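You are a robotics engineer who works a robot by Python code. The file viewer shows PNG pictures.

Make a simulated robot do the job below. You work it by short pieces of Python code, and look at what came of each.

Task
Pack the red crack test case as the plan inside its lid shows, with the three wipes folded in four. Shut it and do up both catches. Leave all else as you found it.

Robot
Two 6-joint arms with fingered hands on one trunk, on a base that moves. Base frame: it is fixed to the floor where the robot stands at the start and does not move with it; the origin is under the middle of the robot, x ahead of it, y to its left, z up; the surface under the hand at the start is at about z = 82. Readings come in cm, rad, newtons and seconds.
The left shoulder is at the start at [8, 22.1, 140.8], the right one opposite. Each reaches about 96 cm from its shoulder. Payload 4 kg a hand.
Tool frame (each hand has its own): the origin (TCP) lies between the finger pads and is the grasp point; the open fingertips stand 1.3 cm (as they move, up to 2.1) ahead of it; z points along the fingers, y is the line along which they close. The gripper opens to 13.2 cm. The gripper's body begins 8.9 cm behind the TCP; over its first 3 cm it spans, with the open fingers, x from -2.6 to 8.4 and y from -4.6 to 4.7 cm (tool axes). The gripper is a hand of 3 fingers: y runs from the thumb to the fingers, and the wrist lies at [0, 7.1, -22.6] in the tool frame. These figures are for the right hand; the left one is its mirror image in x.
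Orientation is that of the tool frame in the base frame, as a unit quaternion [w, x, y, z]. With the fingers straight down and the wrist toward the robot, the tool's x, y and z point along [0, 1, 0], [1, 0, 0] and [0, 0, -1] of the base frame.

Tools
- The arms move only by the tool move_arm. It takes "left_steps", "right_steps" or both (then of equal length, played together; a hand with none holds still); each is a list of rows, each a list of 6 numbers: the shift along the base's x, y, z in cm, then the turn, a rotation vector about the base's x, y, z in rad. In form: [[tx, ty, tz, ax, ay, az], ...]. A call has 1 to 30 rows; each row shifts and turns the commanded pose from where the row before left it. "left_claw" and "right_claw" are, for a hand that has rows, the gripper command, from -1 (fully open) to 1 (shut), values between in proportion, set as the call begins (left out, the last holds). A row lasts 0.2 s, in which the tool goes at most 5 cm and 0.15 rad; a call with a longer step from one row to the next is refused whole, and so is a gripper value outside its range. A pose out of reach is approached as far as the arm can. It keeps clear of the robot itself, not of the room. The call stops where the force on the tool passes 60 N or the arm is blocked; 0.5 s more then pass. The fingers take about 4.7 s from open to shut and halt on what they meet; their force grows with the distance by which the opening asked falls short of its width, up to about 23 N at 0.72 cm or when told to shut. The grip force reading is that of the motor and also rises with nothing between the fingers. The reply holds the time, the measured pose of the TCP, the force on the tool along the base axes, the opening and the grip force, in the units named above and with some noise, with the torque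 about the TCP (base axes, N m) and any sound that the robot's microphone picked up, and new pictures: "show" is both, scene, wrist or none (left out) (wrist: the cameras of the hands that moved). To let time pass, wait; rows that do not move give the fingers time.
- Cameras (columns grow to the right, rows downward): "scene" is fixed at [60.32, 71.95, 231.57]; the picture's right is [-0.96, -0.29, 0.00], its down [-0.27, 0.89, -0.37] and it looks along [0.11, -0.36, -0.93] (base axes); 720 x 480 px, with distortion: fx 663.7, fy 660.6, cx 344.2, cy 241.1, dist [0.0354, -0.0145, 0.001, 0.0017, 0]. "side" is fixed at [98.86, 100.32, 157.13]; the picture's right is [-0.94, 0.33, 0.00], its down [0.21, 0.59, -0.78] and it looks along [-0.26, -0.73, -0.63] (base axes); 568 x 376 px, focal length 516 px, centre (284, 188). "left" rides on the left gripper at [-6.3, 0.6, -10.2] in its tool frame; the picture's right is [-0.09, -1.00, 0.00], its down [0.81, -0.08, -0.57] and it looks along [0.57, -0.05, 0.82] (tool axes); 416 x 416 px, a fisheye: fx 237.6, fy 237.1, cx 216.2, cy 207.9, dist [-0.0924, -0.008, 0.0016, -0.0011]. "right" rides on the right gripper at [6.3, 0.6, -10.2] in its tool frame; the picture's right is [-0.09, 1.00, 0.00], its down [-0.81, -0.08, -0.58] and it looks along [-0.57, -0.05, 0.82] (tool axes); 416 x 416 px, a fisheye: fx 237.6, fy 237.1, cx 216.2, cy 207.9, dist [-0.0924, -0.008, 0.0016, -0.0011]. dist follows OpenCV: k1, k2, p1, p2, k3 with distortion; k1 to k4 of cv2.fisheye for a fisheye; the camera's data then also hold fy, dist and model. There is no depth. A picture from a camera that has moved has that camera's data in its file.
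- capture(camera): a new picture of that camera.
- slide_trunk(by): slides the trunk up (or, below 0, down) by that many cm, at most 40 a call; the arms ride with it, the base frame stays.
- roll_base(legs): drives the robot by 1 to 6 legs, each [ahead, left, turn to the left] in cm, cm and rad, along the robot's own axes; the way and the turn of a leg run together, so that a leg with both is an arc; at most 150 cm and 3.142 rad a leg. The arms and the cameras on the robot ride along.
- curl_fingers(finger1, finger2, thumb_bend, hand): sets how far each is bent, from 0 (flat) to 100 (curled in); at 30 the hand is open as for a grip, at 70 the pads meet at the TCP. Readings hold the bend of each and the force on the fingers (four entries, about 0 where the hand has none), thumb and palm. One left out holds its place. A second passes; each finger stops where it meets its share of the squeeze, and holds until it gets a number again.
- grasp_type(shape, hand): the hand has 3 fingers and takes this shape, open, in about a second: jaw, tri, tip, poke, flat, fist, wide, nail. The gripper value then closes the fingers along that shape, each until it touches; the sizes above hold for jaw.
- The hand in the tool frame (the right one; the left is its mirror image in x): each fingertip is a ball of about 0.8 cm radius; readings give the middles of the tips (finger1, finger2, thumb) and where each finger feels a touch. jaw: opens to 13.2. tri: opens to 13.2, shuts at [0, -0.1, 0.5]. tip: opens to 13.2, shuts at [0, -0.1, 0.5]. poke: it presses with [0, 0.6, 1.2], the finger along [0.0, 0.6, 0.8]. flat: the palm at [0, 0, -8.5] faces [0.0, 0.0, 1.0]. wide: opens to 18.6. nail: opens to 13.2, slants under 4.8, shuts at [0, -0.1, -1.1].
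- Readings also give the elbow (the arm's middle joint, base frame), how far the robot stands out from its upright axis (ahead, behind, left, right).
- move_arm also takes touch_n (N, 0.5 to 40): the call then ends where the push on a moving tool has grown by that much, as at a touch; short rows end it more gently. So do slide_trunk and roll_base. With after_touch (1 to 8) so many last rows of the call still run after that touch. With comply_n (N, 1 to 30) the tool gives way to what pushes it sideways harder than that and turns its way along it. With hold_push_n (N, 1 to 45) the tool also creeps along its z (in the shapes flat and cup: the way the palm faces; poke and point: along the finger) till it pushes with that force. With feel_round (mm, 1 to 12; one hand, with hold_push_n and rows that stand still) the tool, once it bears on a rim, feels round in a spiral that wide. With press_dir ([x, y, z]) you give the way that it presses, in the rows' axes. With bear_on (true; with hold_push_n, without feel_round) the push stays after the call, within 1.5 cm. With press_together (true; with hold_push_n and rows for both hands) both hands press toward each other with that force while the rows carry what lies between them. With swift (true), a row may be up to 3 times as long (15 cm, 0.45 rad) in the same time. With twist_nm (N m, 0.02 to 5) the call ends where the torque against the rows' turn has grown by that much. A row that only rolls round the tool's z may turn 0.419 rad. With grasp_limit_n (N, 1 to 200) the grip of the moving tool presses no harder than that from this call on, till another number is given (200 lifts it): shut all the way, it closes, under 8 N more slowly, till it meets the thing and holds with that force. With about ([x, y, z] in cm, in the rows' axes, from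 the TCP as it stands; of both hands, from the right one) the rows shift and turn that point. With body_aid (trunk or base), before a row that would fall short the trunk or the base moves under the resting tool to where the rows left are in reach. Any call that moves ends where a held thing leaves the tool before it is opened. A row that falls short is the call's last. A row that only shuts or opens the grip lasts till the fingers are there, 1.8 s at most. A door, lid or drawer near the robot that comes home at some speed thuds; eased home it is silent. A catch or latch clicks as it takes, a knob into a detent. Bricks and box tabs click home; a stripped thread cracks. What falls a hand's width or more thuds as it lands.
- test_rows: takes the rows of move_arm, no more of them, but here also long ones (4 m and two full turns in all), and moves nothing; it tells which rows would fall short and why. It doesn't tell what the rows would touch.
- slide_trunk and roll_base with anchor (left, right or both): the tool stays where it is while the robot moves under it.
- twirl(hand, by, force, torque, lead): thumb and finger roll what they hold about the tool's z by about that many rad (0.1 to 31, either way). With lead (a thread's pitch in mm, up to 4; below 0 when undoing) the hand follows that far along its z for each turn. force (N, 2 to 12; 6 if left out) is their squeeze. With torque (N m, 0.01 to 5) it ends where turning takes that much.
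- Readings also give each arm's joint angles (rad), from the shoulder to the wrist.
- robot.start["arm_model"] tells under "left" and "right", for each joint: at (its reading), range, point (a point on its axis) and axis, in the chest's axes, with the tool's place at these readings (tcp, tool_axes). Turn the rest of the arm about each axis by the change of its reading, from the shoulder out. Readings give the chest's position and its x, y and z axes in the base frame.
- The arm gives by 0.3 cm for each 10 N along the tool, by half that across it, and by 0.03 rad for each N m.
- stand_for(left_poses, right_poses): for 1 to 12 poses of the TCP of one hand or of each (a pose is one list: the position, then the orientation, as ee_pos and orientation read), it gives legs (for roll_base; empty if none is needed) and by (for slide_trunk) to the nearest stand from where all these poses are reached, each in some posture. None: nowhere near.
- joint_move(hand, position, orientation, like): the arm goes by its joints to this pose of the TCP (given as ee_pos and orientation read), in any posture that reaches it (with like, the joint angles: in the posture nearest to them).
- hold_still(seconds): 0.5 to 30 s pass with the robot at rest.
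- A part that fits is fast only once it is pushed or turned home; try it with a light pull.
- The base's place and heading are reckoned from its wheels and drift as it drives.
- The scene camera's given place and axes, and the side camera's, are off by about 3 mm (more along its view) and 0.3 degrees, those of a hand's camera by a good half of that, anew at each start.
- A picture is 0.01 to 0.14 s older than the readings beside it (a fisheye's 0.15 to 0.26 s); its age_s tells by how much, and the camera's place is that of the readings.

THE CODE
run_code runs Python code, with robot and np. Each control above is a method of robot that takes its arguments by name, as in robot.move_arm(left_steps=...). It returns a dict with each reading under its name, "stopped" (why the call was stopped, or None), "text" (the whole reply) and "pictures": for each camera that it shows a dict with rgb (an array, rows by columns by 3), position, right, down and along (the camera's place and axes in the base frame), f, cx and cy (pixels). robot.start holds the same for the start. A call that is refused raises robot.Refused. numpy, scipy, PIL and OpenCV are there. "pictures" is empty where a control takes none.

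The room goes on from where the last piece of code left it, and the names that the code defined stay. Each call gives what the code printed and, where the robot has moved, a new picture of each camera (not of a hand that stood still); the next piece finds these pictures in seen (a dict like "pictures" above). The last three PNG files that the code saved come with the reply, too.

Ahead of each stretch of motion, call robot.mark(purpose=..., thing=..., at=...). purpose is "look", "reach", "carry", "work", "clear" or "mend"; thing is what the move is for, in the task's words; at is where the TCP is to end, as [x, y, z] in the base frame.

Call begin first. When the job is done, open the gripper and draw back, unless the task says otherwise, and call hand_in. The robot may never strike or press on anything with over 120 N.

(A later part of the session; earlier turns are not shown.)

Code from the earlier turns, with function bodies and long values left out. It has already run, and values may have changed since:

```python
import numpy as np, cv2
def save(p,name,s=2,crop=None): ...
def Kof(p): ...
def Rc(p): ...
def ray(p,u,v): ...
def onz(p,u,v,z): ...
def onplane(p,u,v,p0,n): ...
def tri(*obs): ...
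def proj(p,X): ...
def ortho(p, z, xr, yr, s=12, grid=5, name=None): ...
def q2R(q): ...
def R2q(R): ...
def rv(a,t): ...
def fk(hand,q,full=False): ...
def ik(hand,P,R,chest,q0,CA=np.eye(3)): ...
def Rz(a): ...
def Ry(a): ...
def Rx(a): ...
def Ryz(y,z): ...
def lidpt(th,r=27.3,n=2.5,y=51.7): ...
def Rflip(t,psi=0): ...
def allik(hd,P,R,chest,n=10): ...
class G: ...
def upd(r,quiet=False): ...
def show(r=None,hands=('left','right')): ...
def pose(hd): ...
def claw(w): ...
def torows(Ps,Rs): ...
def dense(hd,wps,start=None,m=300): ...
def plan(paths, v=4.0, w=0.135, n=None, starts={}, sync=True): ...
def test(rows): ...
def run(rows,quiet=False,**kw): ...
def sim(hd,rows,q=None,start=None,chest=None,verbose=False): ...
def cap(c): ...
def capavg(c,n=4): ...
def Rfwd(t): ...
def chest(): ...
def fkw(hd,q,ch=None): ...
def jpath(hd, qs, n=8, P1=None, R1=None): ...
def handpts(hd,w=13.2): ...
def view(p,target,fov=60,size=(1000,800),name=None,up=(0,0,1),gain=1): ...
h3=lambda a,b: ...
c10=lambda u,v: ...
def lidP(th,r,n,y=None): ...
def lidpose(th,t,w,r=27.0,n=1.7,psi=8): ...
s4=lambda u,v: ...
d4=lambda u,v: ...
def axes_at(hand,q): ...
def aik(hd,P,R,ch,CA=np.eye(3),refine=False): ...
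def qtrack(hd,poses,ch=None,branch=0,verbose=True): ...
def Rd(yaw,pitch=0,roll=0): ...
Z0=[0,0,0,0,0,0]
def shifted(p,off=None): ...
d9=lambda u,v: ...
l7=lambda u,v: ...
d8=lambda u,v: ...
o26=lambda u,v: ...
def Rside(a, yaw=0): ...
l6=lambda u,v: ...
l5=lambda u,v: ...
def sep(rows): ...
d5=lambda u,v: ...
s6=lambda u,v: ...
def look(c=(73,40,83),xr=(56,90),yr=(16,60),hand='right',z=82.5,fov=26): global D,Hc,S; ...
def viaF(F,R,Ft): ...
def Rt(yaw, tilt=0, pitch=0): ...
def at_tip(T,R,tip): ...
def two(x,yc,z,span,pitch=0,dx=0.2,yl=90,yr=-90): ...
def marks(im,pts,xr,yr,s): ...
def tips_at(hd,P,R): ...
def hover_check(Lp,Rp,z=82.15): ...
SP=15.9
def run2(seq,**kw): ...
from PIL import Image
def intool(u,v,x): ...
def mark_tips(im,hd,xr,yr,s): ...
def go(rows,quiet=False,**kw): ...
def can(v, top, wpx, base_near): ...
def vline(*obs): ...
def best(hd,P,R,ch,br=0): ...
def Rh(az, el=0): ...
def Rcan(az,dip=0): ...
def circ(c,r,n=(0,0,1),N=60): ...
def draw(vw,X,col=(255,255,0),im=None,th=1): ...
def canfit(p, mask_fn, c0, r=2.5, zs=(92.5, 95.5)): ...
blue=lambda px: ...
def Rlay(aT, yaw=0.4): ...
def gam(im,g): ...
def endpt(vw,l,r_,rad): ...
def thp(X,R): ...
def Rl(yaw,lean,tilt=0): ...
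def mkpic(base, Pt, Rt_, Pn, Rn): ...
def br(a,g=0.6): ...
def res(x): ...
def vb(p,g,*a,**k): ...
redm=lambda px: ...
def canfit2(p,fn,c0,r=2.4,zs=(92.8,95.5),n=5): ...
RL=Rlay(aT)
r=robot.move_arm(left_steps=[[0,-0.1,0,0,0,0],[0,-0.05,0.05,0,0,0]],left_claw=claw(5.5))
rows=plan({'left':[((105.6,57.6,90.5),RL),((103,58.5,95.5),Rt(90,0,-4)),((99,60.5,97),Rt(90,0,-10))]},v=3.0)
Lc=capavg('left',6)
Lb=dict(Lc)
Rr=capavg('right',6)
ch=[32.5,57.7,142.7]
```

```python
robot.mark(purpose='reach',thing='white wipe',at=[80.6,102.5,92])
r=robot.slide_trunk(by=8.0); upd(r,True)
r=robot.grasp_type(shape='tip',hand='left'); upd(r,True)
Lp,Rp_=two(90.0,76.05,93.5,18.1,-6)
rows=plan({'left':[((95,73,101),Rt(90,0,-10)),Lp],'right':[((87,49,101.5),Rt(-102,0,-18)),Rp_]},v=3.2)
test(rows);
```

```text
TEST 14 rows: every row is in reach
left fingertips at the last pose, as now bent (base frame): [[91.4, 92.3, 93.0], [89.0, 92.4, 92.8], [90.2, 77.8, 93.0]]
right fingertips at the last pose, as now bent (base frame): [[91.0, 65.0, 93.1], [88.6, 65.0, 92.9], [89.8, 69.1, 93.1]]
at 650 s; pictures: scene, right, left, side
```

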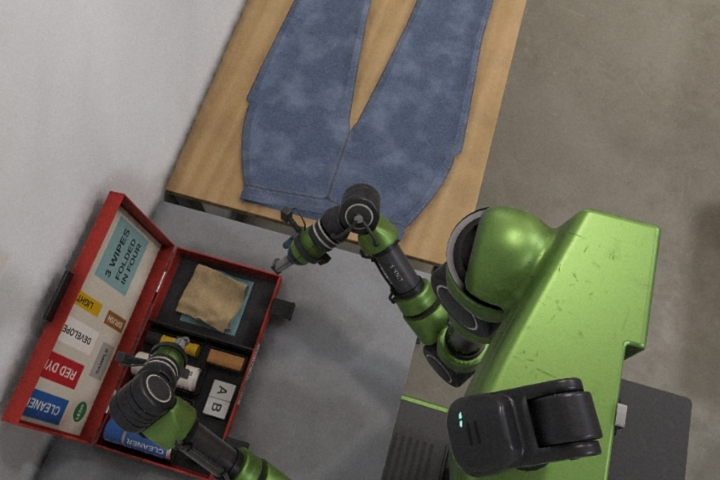

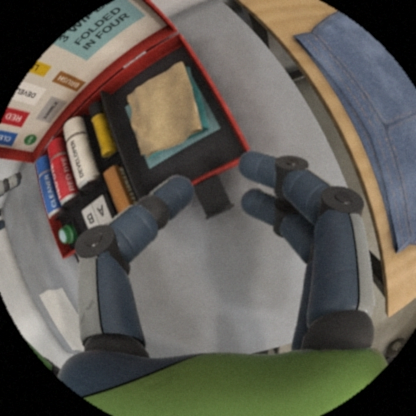

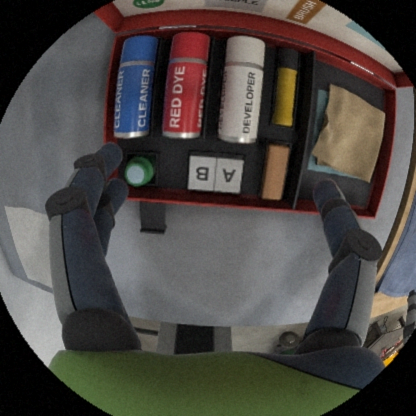

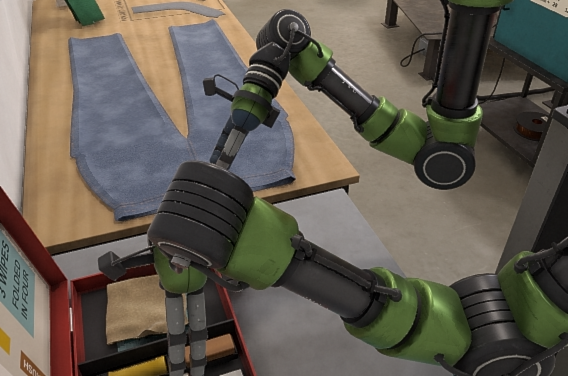

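```python
go(rows,left_claw=claw(2.6),right_claw=claw(2.6),grasp_limit_n=200)
r=robot.roll_base(legs=[[-9.4,26.2,0.0]]); upd(r)
Lc=capavg('left',4); Rc_=capavg('right',4)
a=ortho(Lc,82.1,(72,90),(104,122),36,1); b=ortho(Rc_,82.1,(72,90),(84,102),36,1)
Image.fromarray(br(np.hstack([np.array(a),np.array(b)]),0.8)).save('a.png')
```

```text
TEST 14 rows: every row is in reach
left fingertips at the last pose, as now bent (base frame): [[91.4, 92.3, 93.0], [89.0, 92.4, 92.8], [90.2, 77.8, 93.0]]
right fingertips at the last pose, as now bent (base frame): [[91.0, 65.0, 93.1], [88.6, 65.0, 92.9], [89.8, 69.1, 93.1]]
t 653.3 stopped None base [41.81, 61.56, -0.002] chest [41.97, 61.43, 142.71]
  left [90.14, 85.24, 93.53] y [0. 1. 0.] z [ 0.1  -0.   -0.99] F [0.2, 0.1, 0.4] w 2.66 gf 0.1 ff [0.0, 0.1, 0.0, 0.0, 0.1, 0.0] q [ 0.23  0.06  0.    1.93  0.77 -1.95  1.62]
  right [89.74, 67.08, 93.49] y [-0.01 -1.    0.  ] z [ 0.11 -0.   -0.99] F [2.4, 2.3, -1.1] w 2.58 gf 0.1 ff [0.1, 0.0, 0.1, 0.1, 0.0, 0.0] q [-0.51  0.16  0.    1.8  -2.6   1.51 -1.  ]
t 655.8 stopped None base [32.04, 88.34, -0.005] chest [32.51, 88.7, 142.71]
  left [80.76, 112.32, 93.54] y [ 0.  1. -0.] z [ 0.1  -0.   -0.99] F [-0.2, 0.3, 0.5] w 2.66 gf 0.0 ff [0.0, 0.0, 0.1, 0.1, 0.0, 0.0] q [ 0.23  0.06  0.    1.93  0.77 -1.96  1.62]
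  right [80.31, 94.18, 93.51] y [-0.01 -1.    0.01] z [ 0.11 -0.01 -0.99] F [2.8, 2.3, -0.4] w 2.58 gf 0.1 ff [0.1, 0.1, 0.1, 0.0, 0.0, 0.1] q [-0.51  0.16  0.    1.81 -2.6   1.51 -1.  ]
at 656 s; pictures: scene, right, left, side, a.png
```

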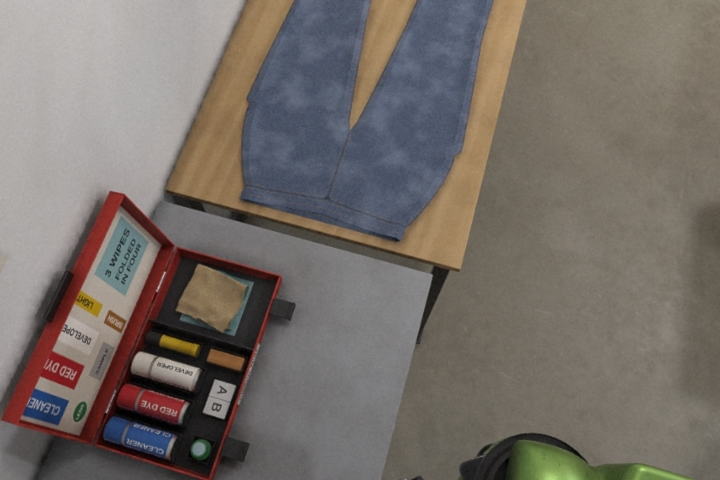

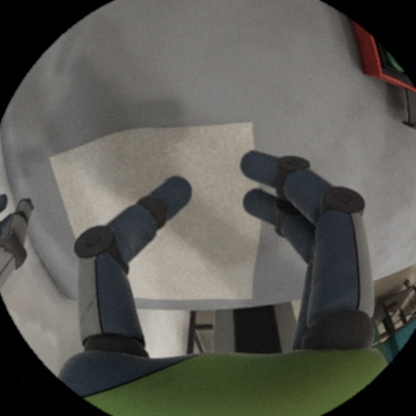

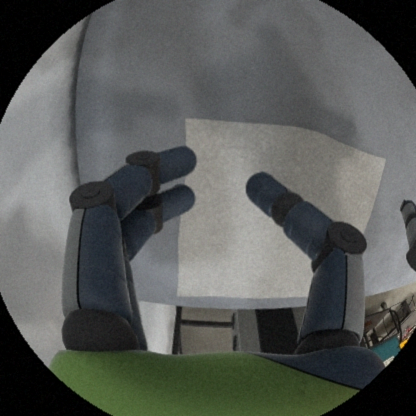

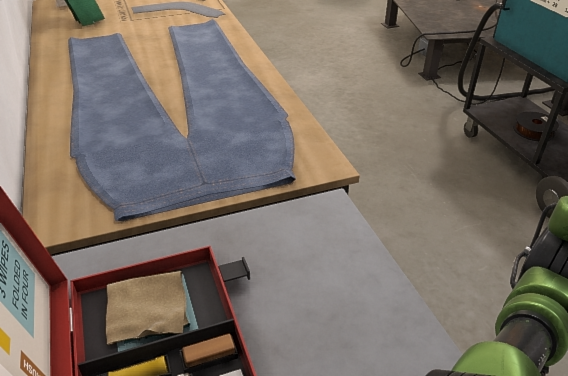

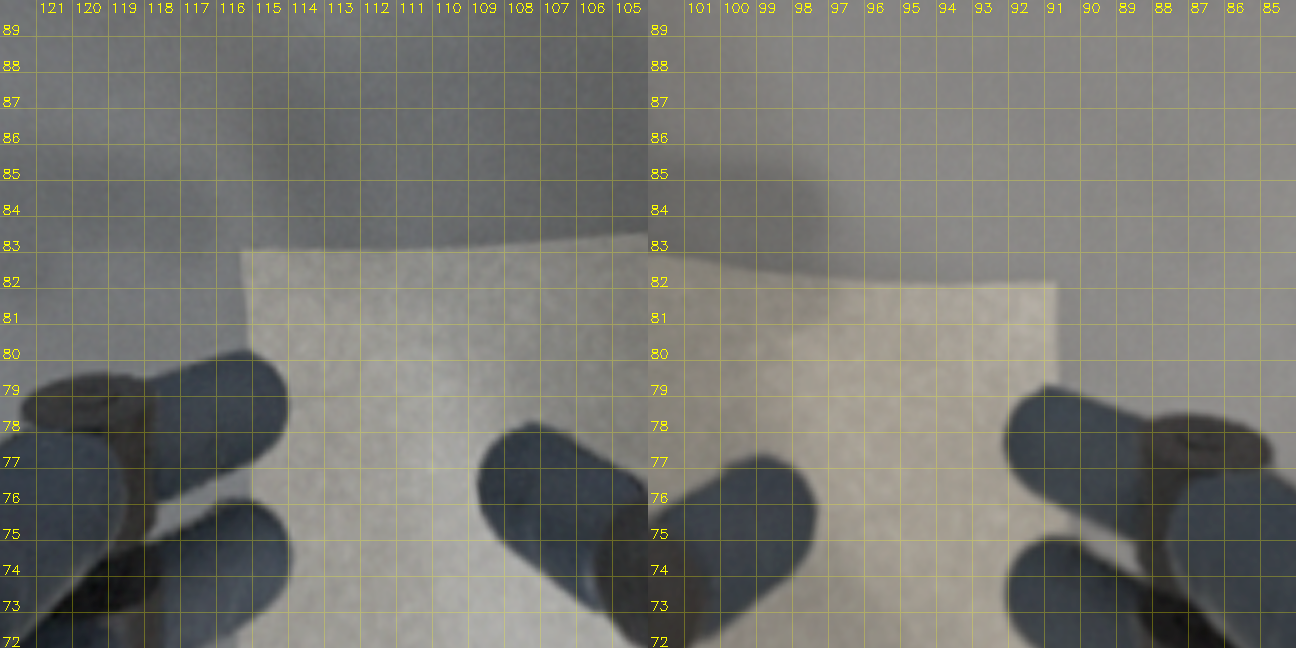

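```python
a=ortho(Lc,82.0,(54,88),(86,120),22,2); b=ortho(Rc_,82.0,(54,88),(86,120),22,2)
Image.fromarray(br(np.hstack([np.array(a),np.array(b)]),0.8)).save('b.png')
Lp=([80.8,112.05,83.9],Rd(90.5)); Rp_=([80.0,93.9,83.9],Rd(-89.5))
hover_check(Lp,Rp_)
```

```text
at 656 s; pictures: b.png, a.png
```

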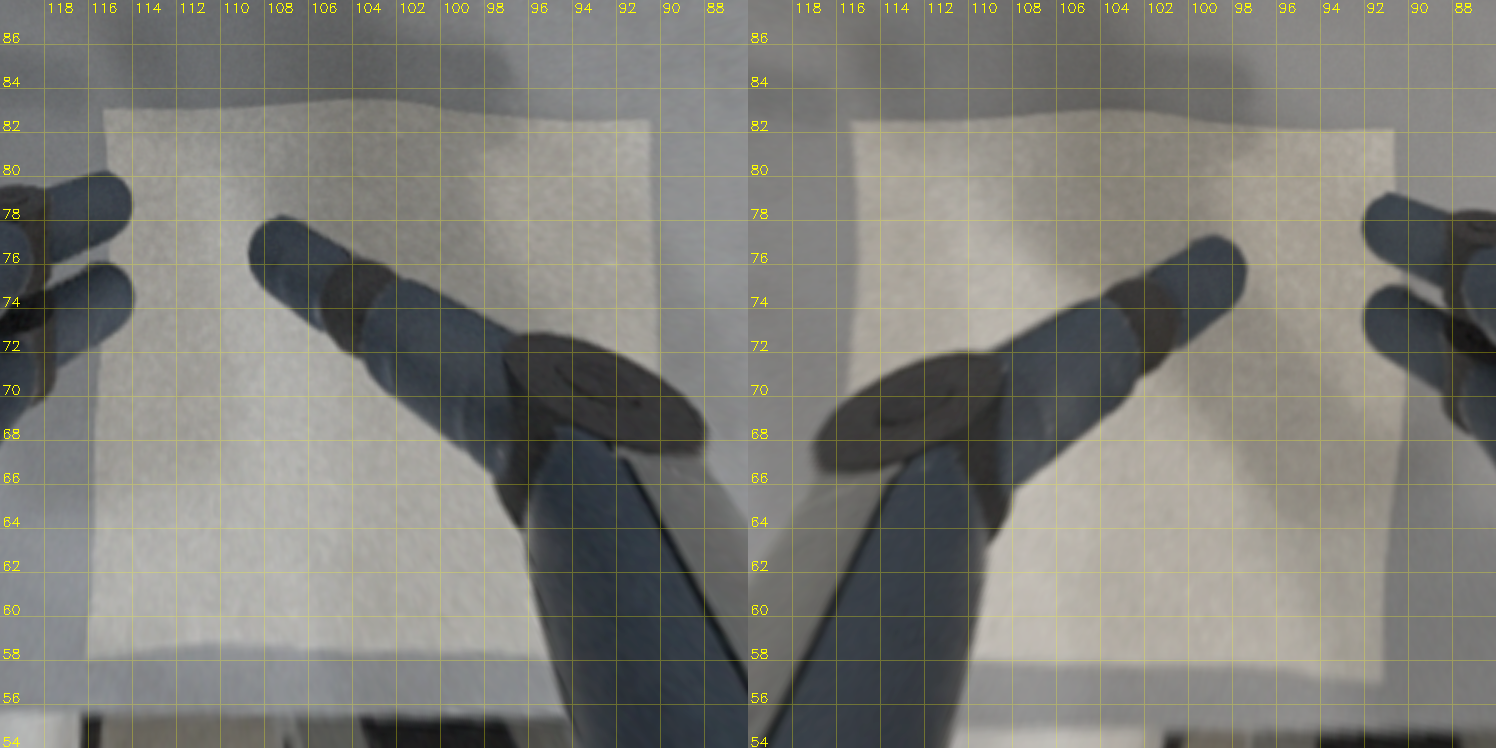

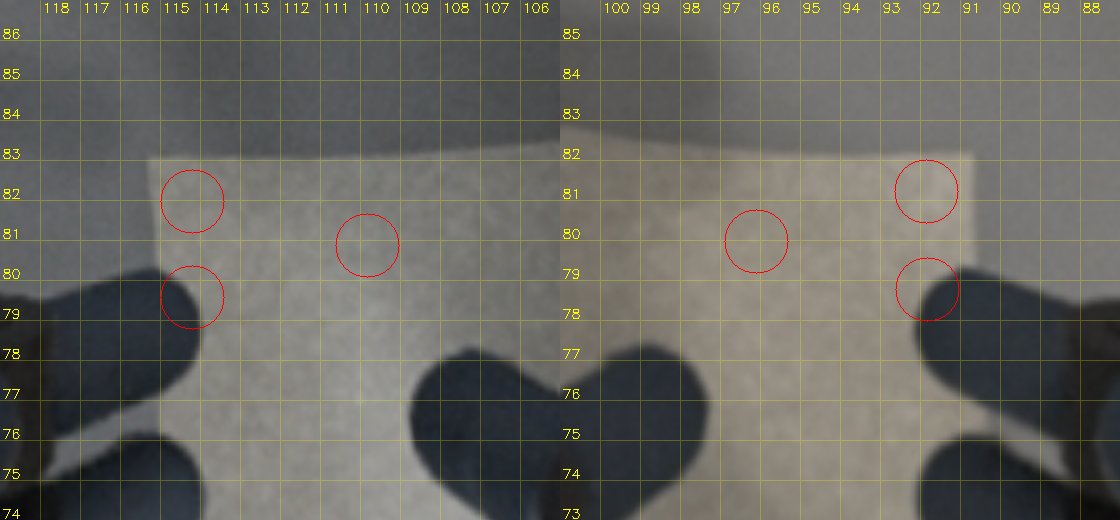

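```python
Lp=([80.65,112.05,83.9],Rd(90)); Rp_=([80.1,93.85,83.9],Rd(-90))
robot.mark(purpose='reach',thing='white wipe',at=[80.1,93.85,83.9])
ok=run2([(([80.65,112.05,86.5],Rd(90,-1)),([80.1,93.85,86.5],Rd(-90,-1))),(Lp,Rp_)],v=2.5)
if ok:
    r=robot.move_arm(left_steps=[Z0]*4,right_steps=[Z0]*4,hold_push_n=5); upd(r)
    robot.mark(purpose='work',thing='white wipe',at=[80.1,94.85,83.5])
    r=robot.move_arm(left_steps=[[0,-0.25,0,0,0,0]]*4,right_steps=[[0,0.25,0,0,0,0]]*4,hold_push_n=5,left_claw=1,right_claw=1); upd(r)
    print(G.last['left_fingertips'],G.last['right_fingertips'])
    Lc=cap('left'); Rc_=cap('right')
    Image.fromarray(br(np.hstack([cv2.resize(p['rgb'][90:290,110:330],None,fx=3.5,fy=3.5,interpolation=cv2.INTER_CUBIC) for p in (Lc,Rc_)]),0.8)).save('a.png')
```

```text
TEST 5 rows: every row is in reach
left fingertips at the last pose, as now bent (base frame): [[81.9, 113.9, 83.4], [79.5, 113.9, 83.4], [80.7, 109.6, 83.5]]
right fingertips at the last pose, as now bent (base frame): [[81.3, 91.6, 83.4], [78.9, 91.6, 83.4], [80.1, 95.9, 83.5]]
t 657.7 stopped None base [32.05, 88.33, -0.005] chest [32.57, 88.55, 142.71]
  left [80.68, 111.98, 83.91] y [-0.01  1.    0.  ] z [-0.  0. -1.] F [0.1, 0.0, 0.0] w 2.66 gf 0.0 ff [0.1, 0.0, 0.0, 0.1, 0.1, 0.1] q [ 0.21  0.08  0.    1.64  0.7  -1.81  1.5 ]
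  right [80.1, 93.71, 83.88] y [ 0. -1.  0.] z [ 0.01  0.   -1.  ] F [2.3, 2.2, -0.5] w 2.58 gf 0.1 ff [0.0, 0.1, 0.1, 0.0, 0.0, 0.0] q [-0.48  0.17  0.    1.52 -2.52  1.36 -1.13]
[[-1.19, 2.13, 0.5], [1.21, 2.15, 0.49], [-0.05, -2.24, 0.41]] [[1.2, 2.07, 0.54], [-1.25, 2.07, 0.49], [-0.01, -2.19, 0.43]]
t 659.0 stopped None base [32.04, 88.33, -0.005] chest [32.4, 88.5, 142.74]
  left [80.69, 111.87, 83.46] y [-0.    1.    0.01] z [ 0.    0.01 -1.  ] F [0.2, 0.4, 6.2] w 2.7 gf 0.1 ff [0.0, 0.0, 0.0, 0.1, 1.5, 0.0] q [ 0.21  0.08  0.    1.62  0.7  -1.79  1.5 ]
  right [80.13, 93.76, 83.42] y [ 0. -1. -0.] z [ 0.  0. -1.] F [1.6, 2.0, 6.8] w 2.65 gf 0.1 ff [0.0, 0.0, 0.0, 0.0, 0.1, 0.0] q [-0.48  0.17  0.    1.49 -2.52  1.35 -1.14]
  > left_touch: [-, -, [0.02, -2.4, 1.41]]
t 660.5 stopped None base [32.05, 88.33, -0.005] chest [32.43, 88.48, 142.72]
  left [80.73, 110.74, 83.54] y [-0.  1. -0.] z [ 0. -0. -1.] F [-0.2, -1.2, 5.0] w 0.0 gf 0.1 ff [0.1, 0.0, 0.0, 0.0, 2.8, 0.1] q [ 0.18  0.07  0.    1.63  0.7  -1.78  1.52]
  right [80.19, 94.74, 83.42] y [ 0. -1. -0.] z [ 0.  0. -1.] F [2.9, 2.2, 5.6] w 0.0 gf 0.1 ff [0.1, 0.1, 0.0, 0.0, 0.9, 0.0] q [-0.49  0.19  0.    1.48 -2.52  1.34 -1.13]
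  > left_touch: [-, -, [0.07, -1.06, 1.51]]
  > right_touch: [-, -, [-0.32, -1.04, 1.49]]
[[-1.17, 0.8, 0.47], [1.21, 0.77, 0.49], [0.04, -1.01, 0.55]] [[1.27, 0.61, 0.44], [-1.21, 0.72, 0.48], [-0.03, -0.94, 0.38]]
at 661 s; pictures: scene, right, left, side, a.png
```

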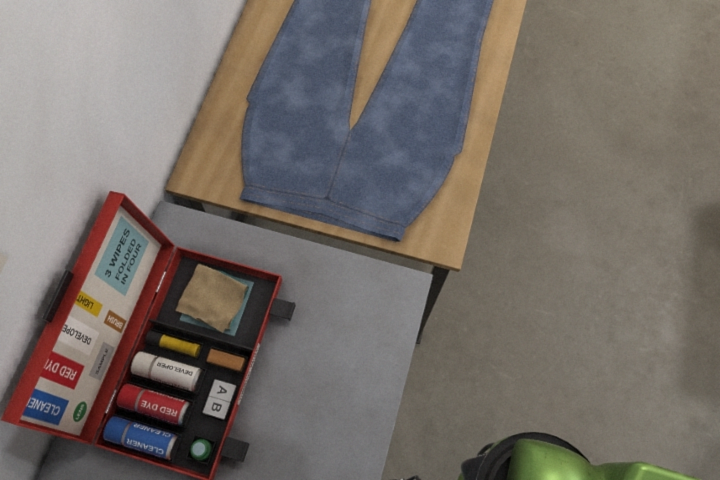

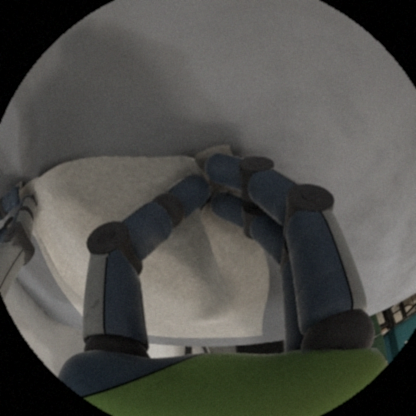

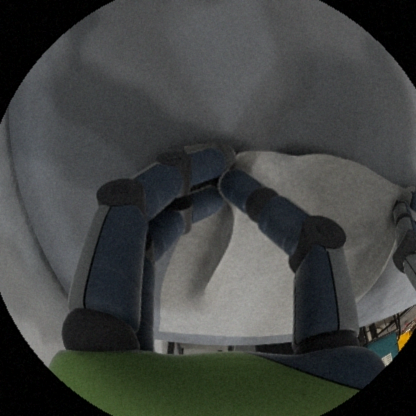

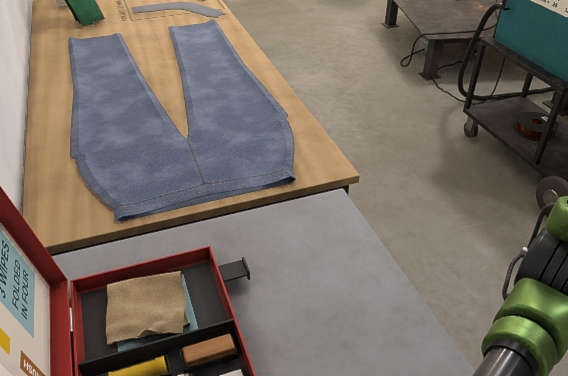

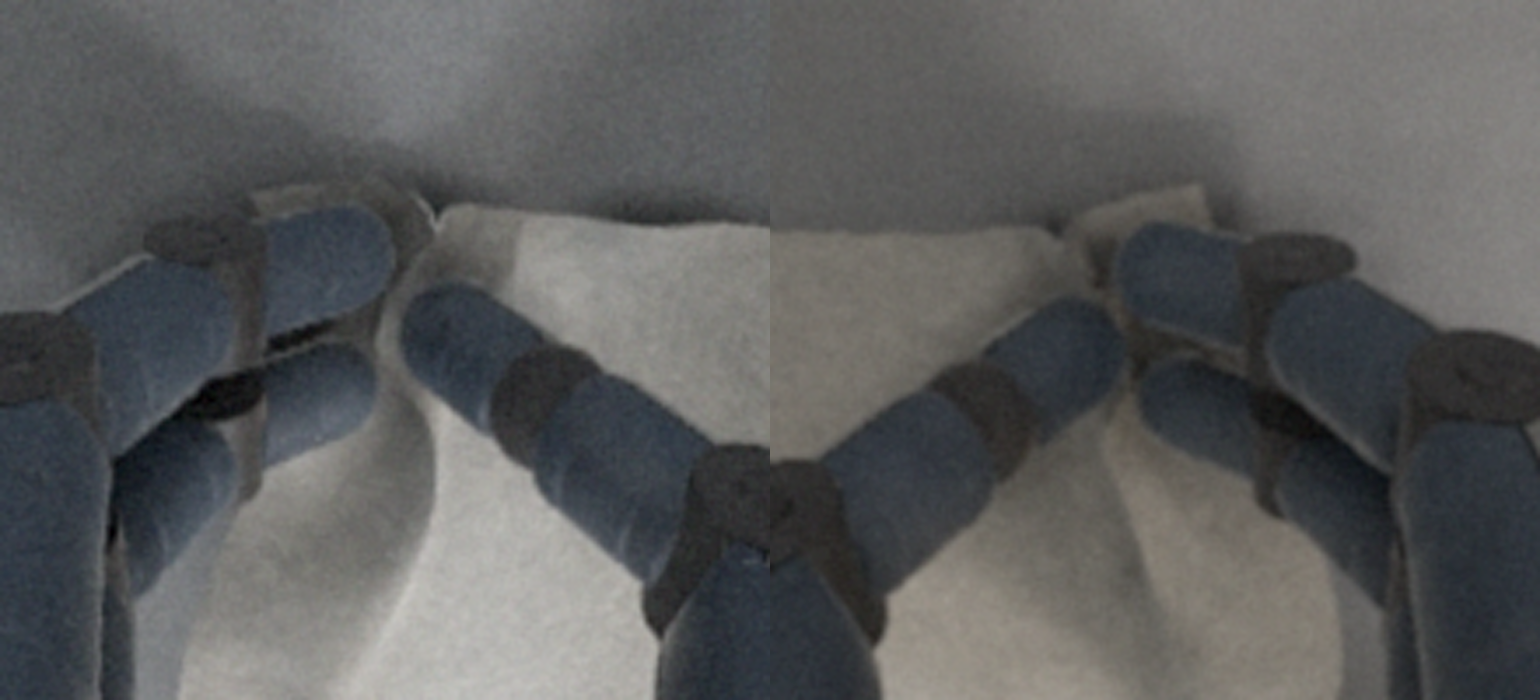

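```python
robot.mark(purpose='work',thing='white wipe',at=[79.8,94.3,93])
ok=run2([two(80.3,102.7,87,15.95,-1,0.27),two(80,102.2,93,15.9,-6,0.27)],v=2.2)
Lc=cap('left'); Rc_=cap('right')
```

```text
TEST 6 rows: every row is in reach
left fingertips at the last pose, as now bent (base frame): [[81.5, 110.6, 92.4], [79.1, 110.5, 92.1], [80.3, 109.4, 92.3]]
right fingertips at the last pose, as now bent (base frame): [[80.9, 94.0, 92.3], [78.5, 94.2, 92.3], [79.7, 95.2, 92.3]]
t 663.3 stopped None base [32.05, 88.33, -0.005] chest [32.56, 88.54, 142.71]
  left [80.21, 110.2, 92.72] y [0.   1.   0.01] z [ 0.1   0.01 -0.99] F [-0.5, -0.7, -0.5] w 0.0 gf 22.9 ff [0.0, 0.0, 0.1, 0.0, 0.1, 0.0] q [ 0.18  0.03  0.    1.94  0.75 -1.91  1.64]
  right [79.65, 94.25, 92.68] y [ 0. -1.  0.] z [ 0.1   0.   -0.99] F [2.5, 3.8, -0.9] w 0.0 gf 23.1 ff [0.0, 0.0, 0.0, 0.0, 0.1, 0.0] q [-0.52  0.14  0.    1.8  -2.59  1.49 -1.01]
[[-1.16, 0.47, 0.58], [1.15, 0.23, 0.52], [-0.08, -0.7, 0.47]] [[1.11, 0.19, 0.48], [-1.2, 0.01, 0.31], [0.05, -0.9, 0.28]]
at 664 s; pictures: scene, right, left, side
```

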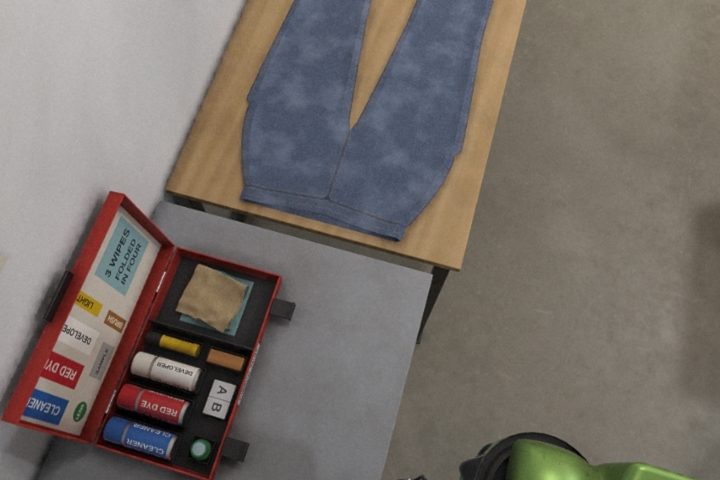

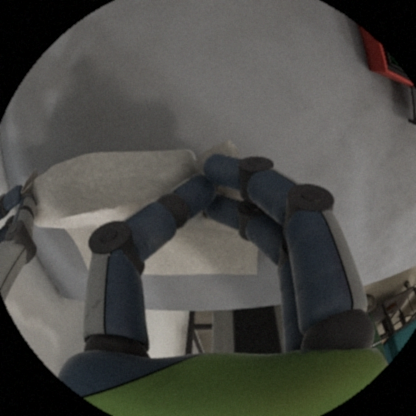

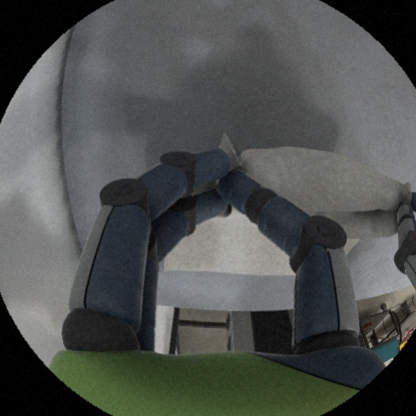

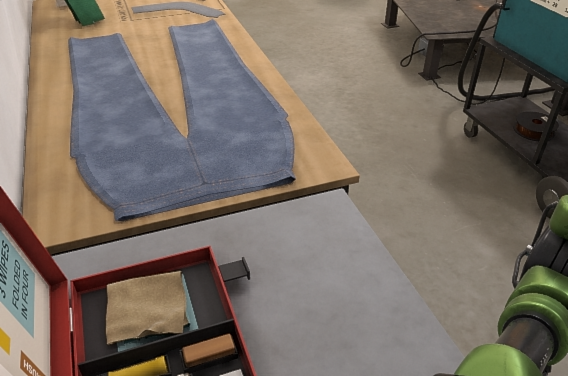

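```python
ok=run2([two(79.8,99.5,101,15.9,-11,0.27),two(80.5,94.2,107.6,15.9,-16,0.27)],v=2.2)
Lc=cap('left'); Rc_=cap('right')
Image.fromarray(br(np.hstack([cv2.resize(p['rgb'],None,fx=2,fy=2,interpolation=cv2.INTER_CUBIC) for p in (Lc,Rc_)]),0.8)).save('a.png')
```

```text
TEST 10 rows: every row is in reach
left fingertips at the last pose, as now bent (base frame): [[82.1, 102.6, 107.5], [79.8, 102.5, 106.8], [80.9, 101.5, 107.2]]
right fingertips at the last pose, as now bent (base frame): [[81.5, 86.0, 107.4], [79.2, 86.2, 107.0], [80.3, 87.1, 107.3]]
t 670.4 stopped None base [32.04, 88.33, -0.005] chest [32.55, 88.5, 142.71]
  left [80.75, 102.13, 107.62] y [ 0.  1. -0.] z [ 0.28 -0.   -0.96] F [-0.2, -0.2, 0.2] w 0.0 gf 22.8 ff [0.0, 0.1, 0.0, 0.1, 0.0, 0.0] q [-0.03  0.13  0.    2.3   0.77 -1.98  1.99]
  right [80.23, 86.21, 107.61] y [ 0. -1.  0.] z [ 0.27  0.   -0.96] F [1.7, 3.5, -1.3] w 0.0 gf 23.3 ff [0.1, 0.1, 0.1, 0.0, 0.0, 0.1] q [-0.37  0.18  0.    2.24 -2.56  1.84 -0.99]
[[-1.16, 0.47, 0.58], [1.15, 0.23, 0.52], [-0.08, -0.7, 0.47]] [[1.11, 0.19, 0.48], [-1.2, 0.01, 0.31], [0.05, -0.9, 0.28]]
at 671 s; pictures: scene, right, left, side, a.png
```

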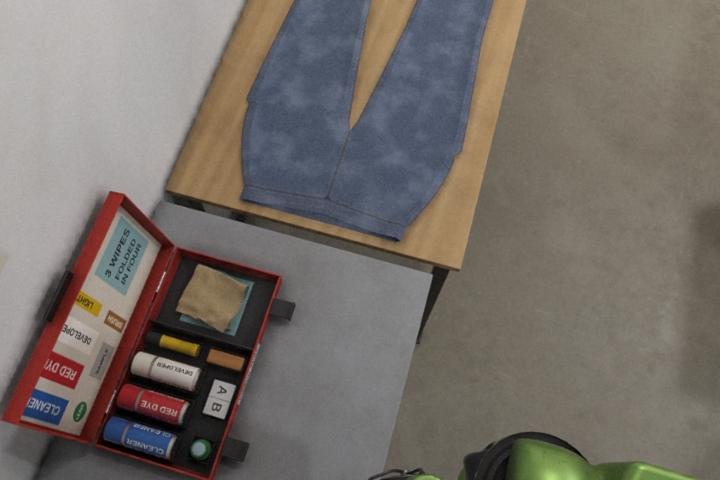

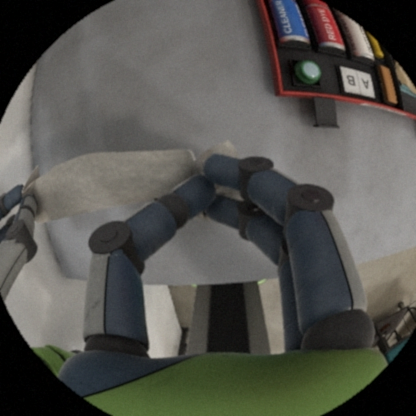

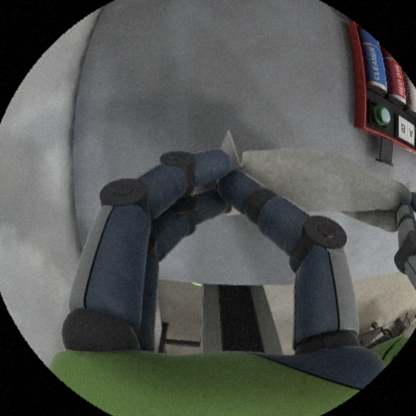

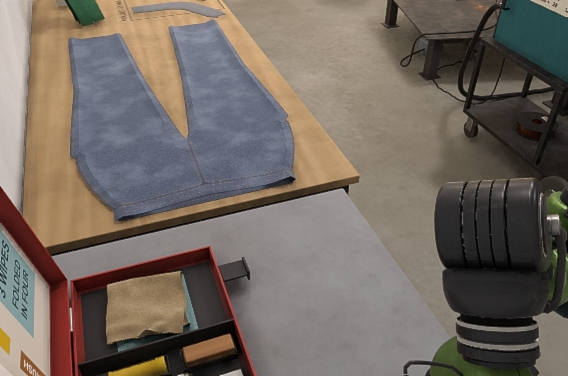

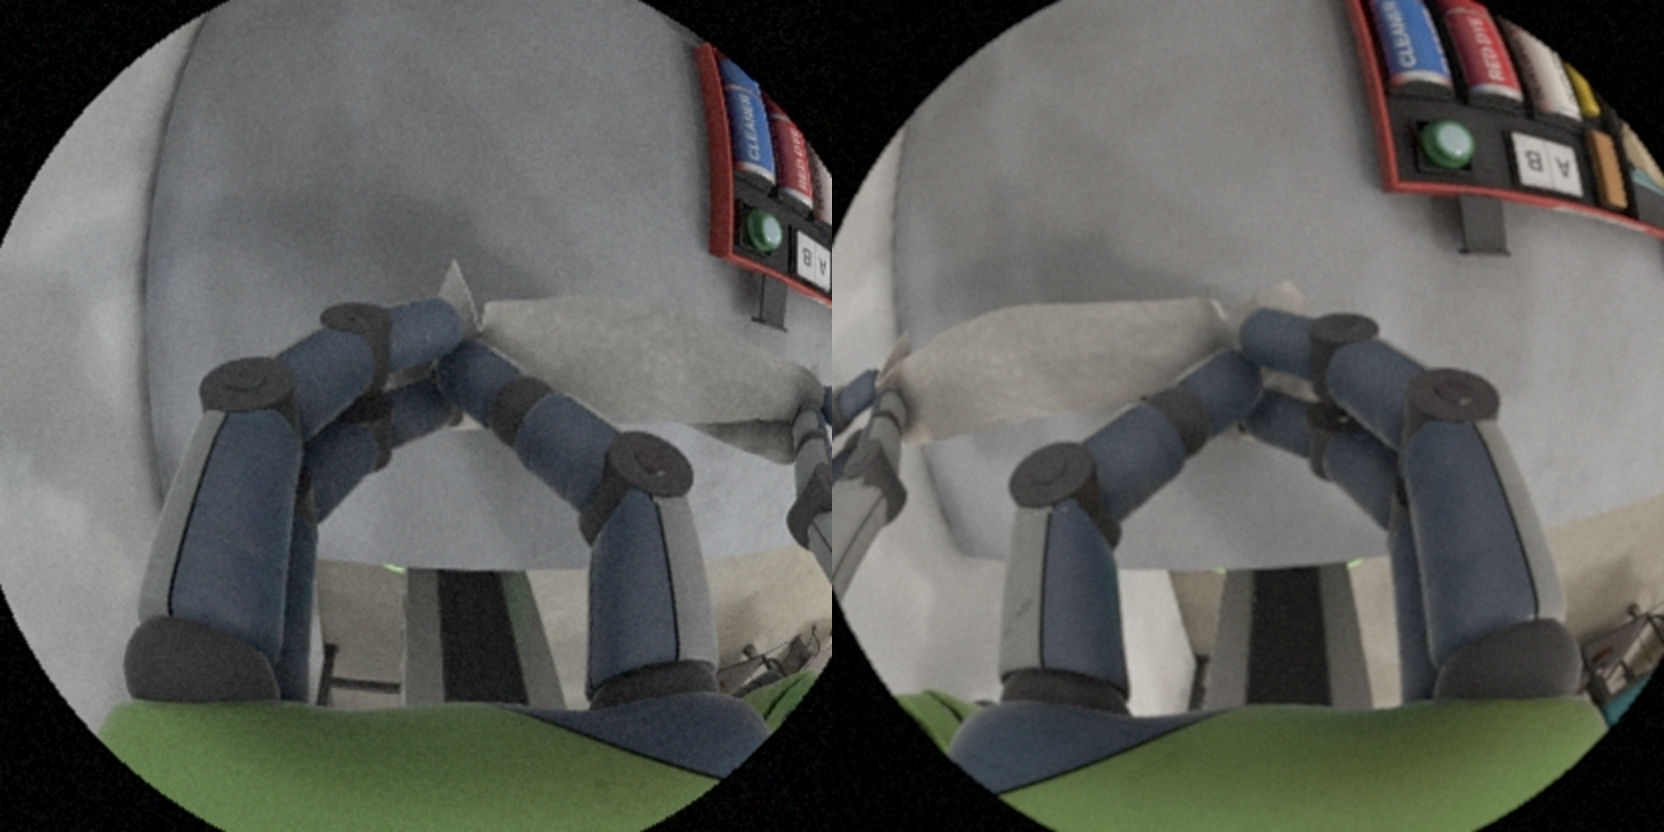

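```python
robot.mark(purpose='carry',thing='white wipe',at=[80.2,56,107.6])
r=robot.roll_base(legs=[[0.3,-29.9,0.004]]); upd(r)
sc=capavg('scene',3); sd=capavg('side',3); Lc=cap('left'); Rc_=cap('right')
save(sd,'a.png',2)
```

```text
t 673.9 stopped None base [32.88, 57.61, 0.006] chest [32.92, 57.68, 142.71]
  left [81.02, 71.69, 107.62] y [-0.01  1.   -0.  ] z [ 0.28 -0.   -0.96] F [0.0, -0.6, 0.5] w 0.0 gf 23.2 ff [0.0, 0.0, 0.0, 0.0, 0.1, 0.0] q [-0.03  0.13  0.    2.3   0.77 -1.98  1.99]
  right [80.62, 55.76, 107.58] y [ 0.01 -1.   -0.  ] z [ 0.27  0.   -0.96] F [2.0, 3.8, -0.7] w 0.0 gf 23.0 ff [0.0, 0.0, 0.0, 0.1, 0.1, 0.0] q [-0.37  0.18  0.    2.23 -2.56  1.84 -0.99]
at 676 s; pictures: scene, right, left, side, a.png
```

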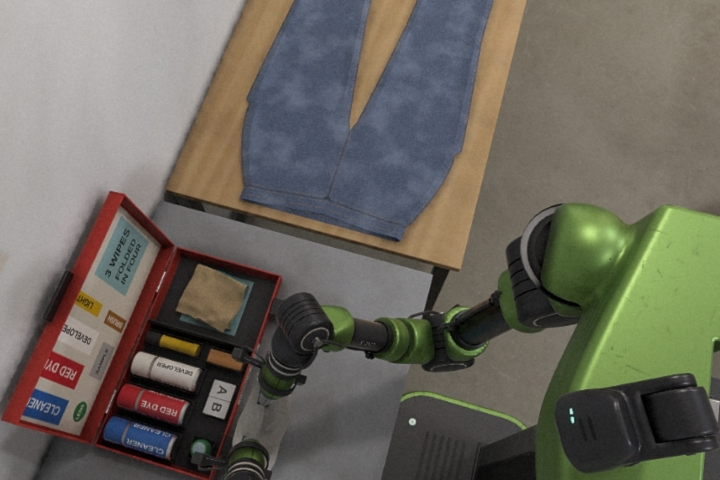

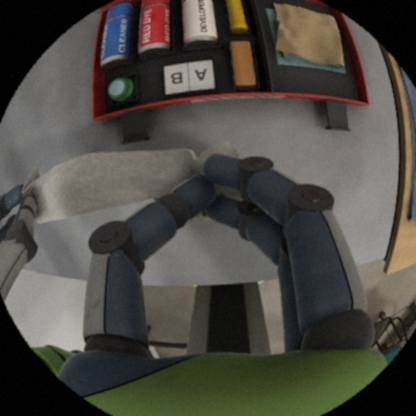

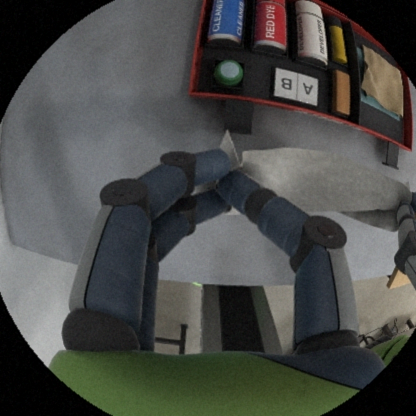

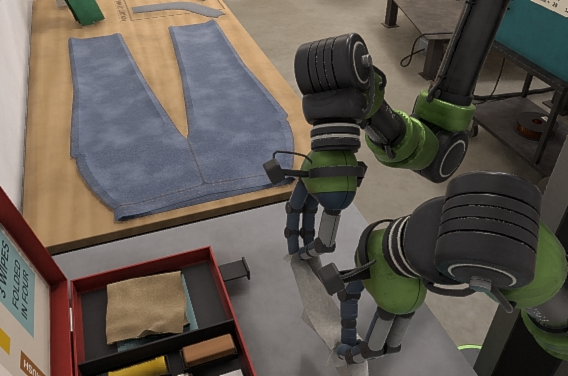

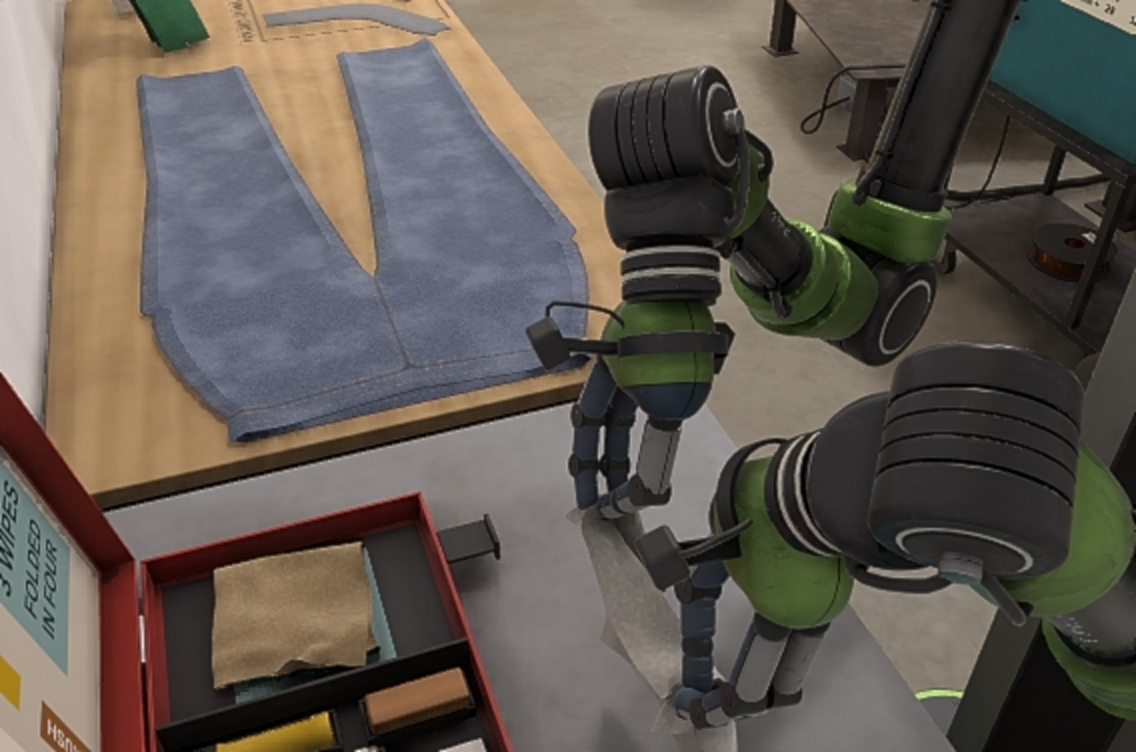

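```python
Lc=capavg('left',3); Rc_=capavg('right',3)
a=ortho(dict(Lc,rgb=br(Lc['rgb'],0.7)),85.6,(76,98),(60,82),30,1); b=ortho(dict(Rc_,rgb=br(Rc_['rgb'],0.7)),85.6,(76,98),(24,46),30,1)
Image.fromarray(np.hstack([np.array(a),np.array(b)])).save('a.png')
vs=vb(sc,0.8,(80,63,90),fov=16,size=(800,900),up=(1,0,0)); vd=vb(sd,0.8,(80,58,95),fov=24,size=(800,900))
Image.fromarray(np.hstack([vs['rgb'],vd['rgb']])).save('b.png')
```

```text
at 681 s; pictures: a.png, b.png
```

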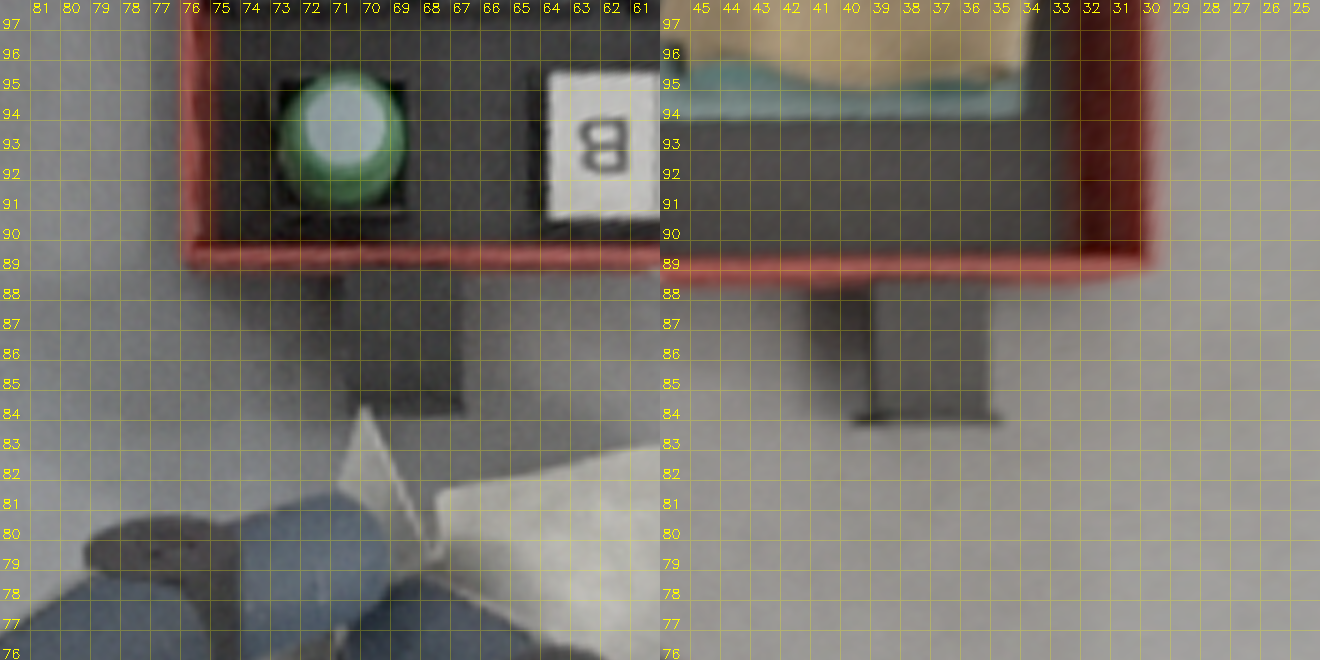

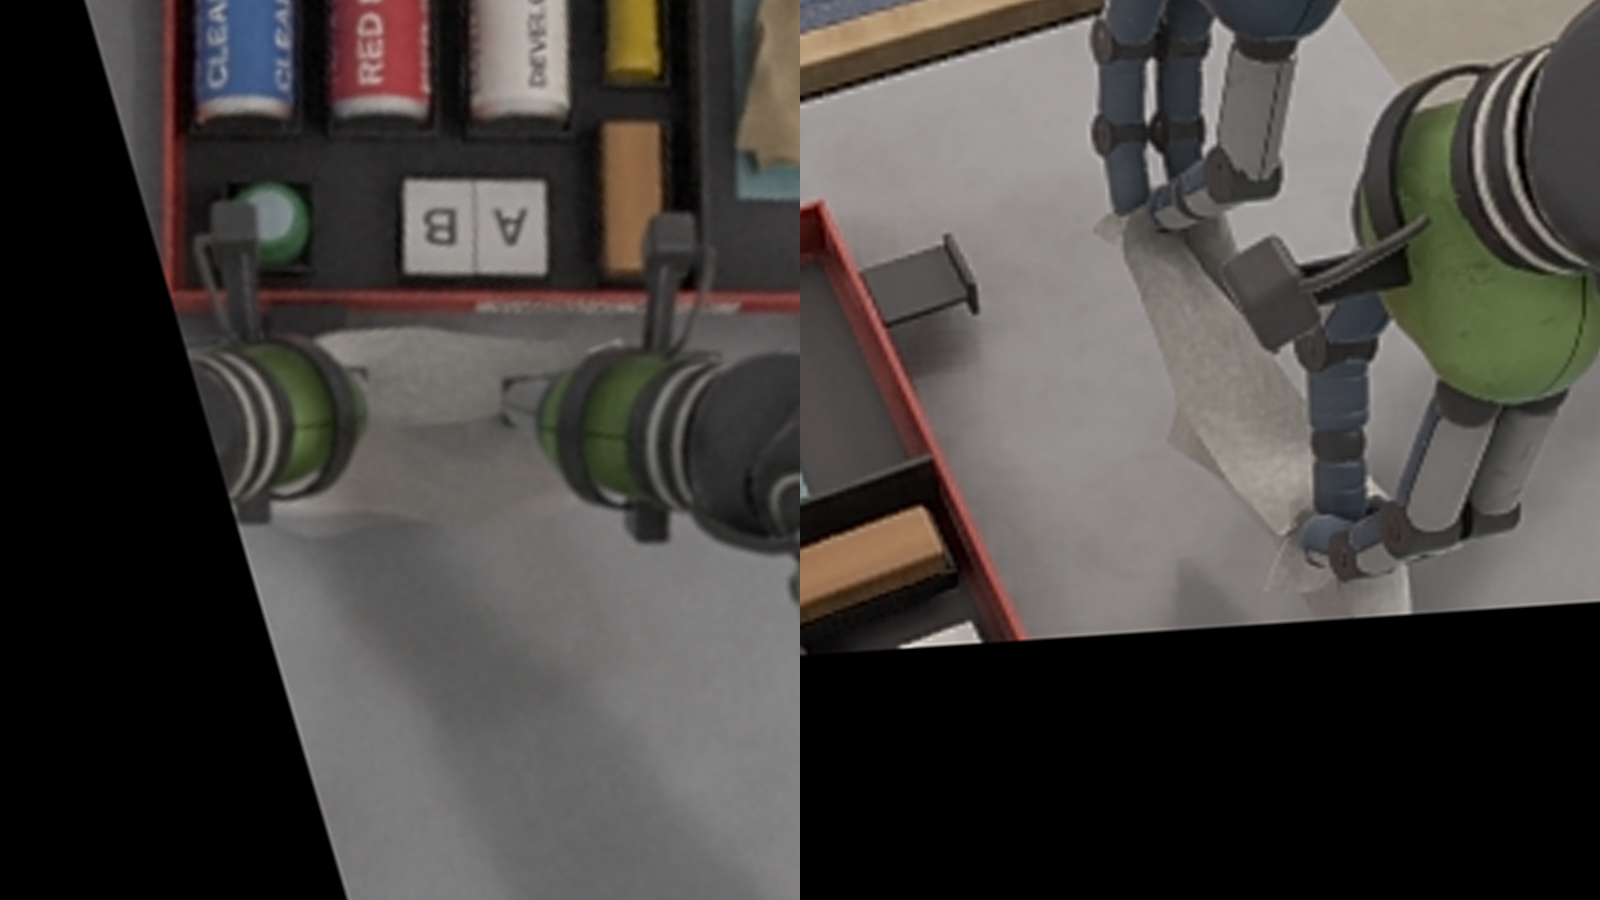

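```python
OFF=np.array([0.5,1.4,0.]); YC=63.7
print([(onz(vs,*uv,84.5)+OFF).round(1) for uv in ((240,530),(290,540),(400,515),(470,522),(570,495))])
robot.mark(purpose='work',thing='white wipe',at=[77.7,55.7,103.6])
ok=run2([two(81.8,YC,106.2,SP,-29,0.2)],v=1.5)
sc=capavg('scene',2); sd=capavg('side',2); Lc=cap('left'); Rc_=cap('right')
vs=vb(shifted(sc),0.8,(80,63,90),fov=16,size=(800,900),up=(1,0,0)); vd=vb(shifted(sd),0.8,(80,58,95),fov=24,size=(800,900))
Image.fromarray(np.hstack([vs['rgb'],vd['rgb']])).save('b.png')
```

```text
[array([77. , 72.4, 84.5]), array([76.5, 69.8, 84.5]), array([77.8, 64.1, 84.5]), array([77.5, 60.4, 84.5]), array([79. , 55.1, 84.5])]
TEST 3 rows: every row is in reach
left fingertips at the last pose, as now bent (base frame): [[83.3, 72.2, 106.3], [81.2, 72.1, 105.2], [82.2, 71.1, 105.8]]
right fingertips at the last pose, as now bent (base frame): [[82.9, 55.7, 106.4], [80.7, 55.9, 105.4], [81.7, 56.8, 106.0]]
t 682.2 stopped None base [32.88, 57.61, 0.006] chest [32.84, 57.81, 142.71]
  left [82.01, 71.81, 106.23] y [0. 1. 0.] z [ 0.49  0.   -0.87] F [-0.2, -0.8, 1.6] w 0.0 gf 23.3 ff [0.1, 0.1, 0.0, 0.1, 0.0, 0.1] q [-0.04 -0.02  0.    2.36  0.69 -1.75  1.75]
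  right [81.59, 55.88, 106.28] y [ 0. -1.  0.] z [ 0.49 -0.   -0.87] F [1.1, 3.4, -0.8] w 0.0 gf 23.0 ff [0.0, 0.0, 0.0, 0.0, 0.1, 0.0] q [-0.41  0.03  0.    2.3  -2.69  1.59 -1.16]
[[-1.16, 0.47, 0.58], [1.15, 0.23, 0.52], [-0.08, -0.7, 0.47]] [[1.11, 0.19, 0.48], [-1.2, 0.01, 0.31], [0.05, -0.9, 0.28]]
at 684 s; pictures: scene, right, left, side, b.png
```

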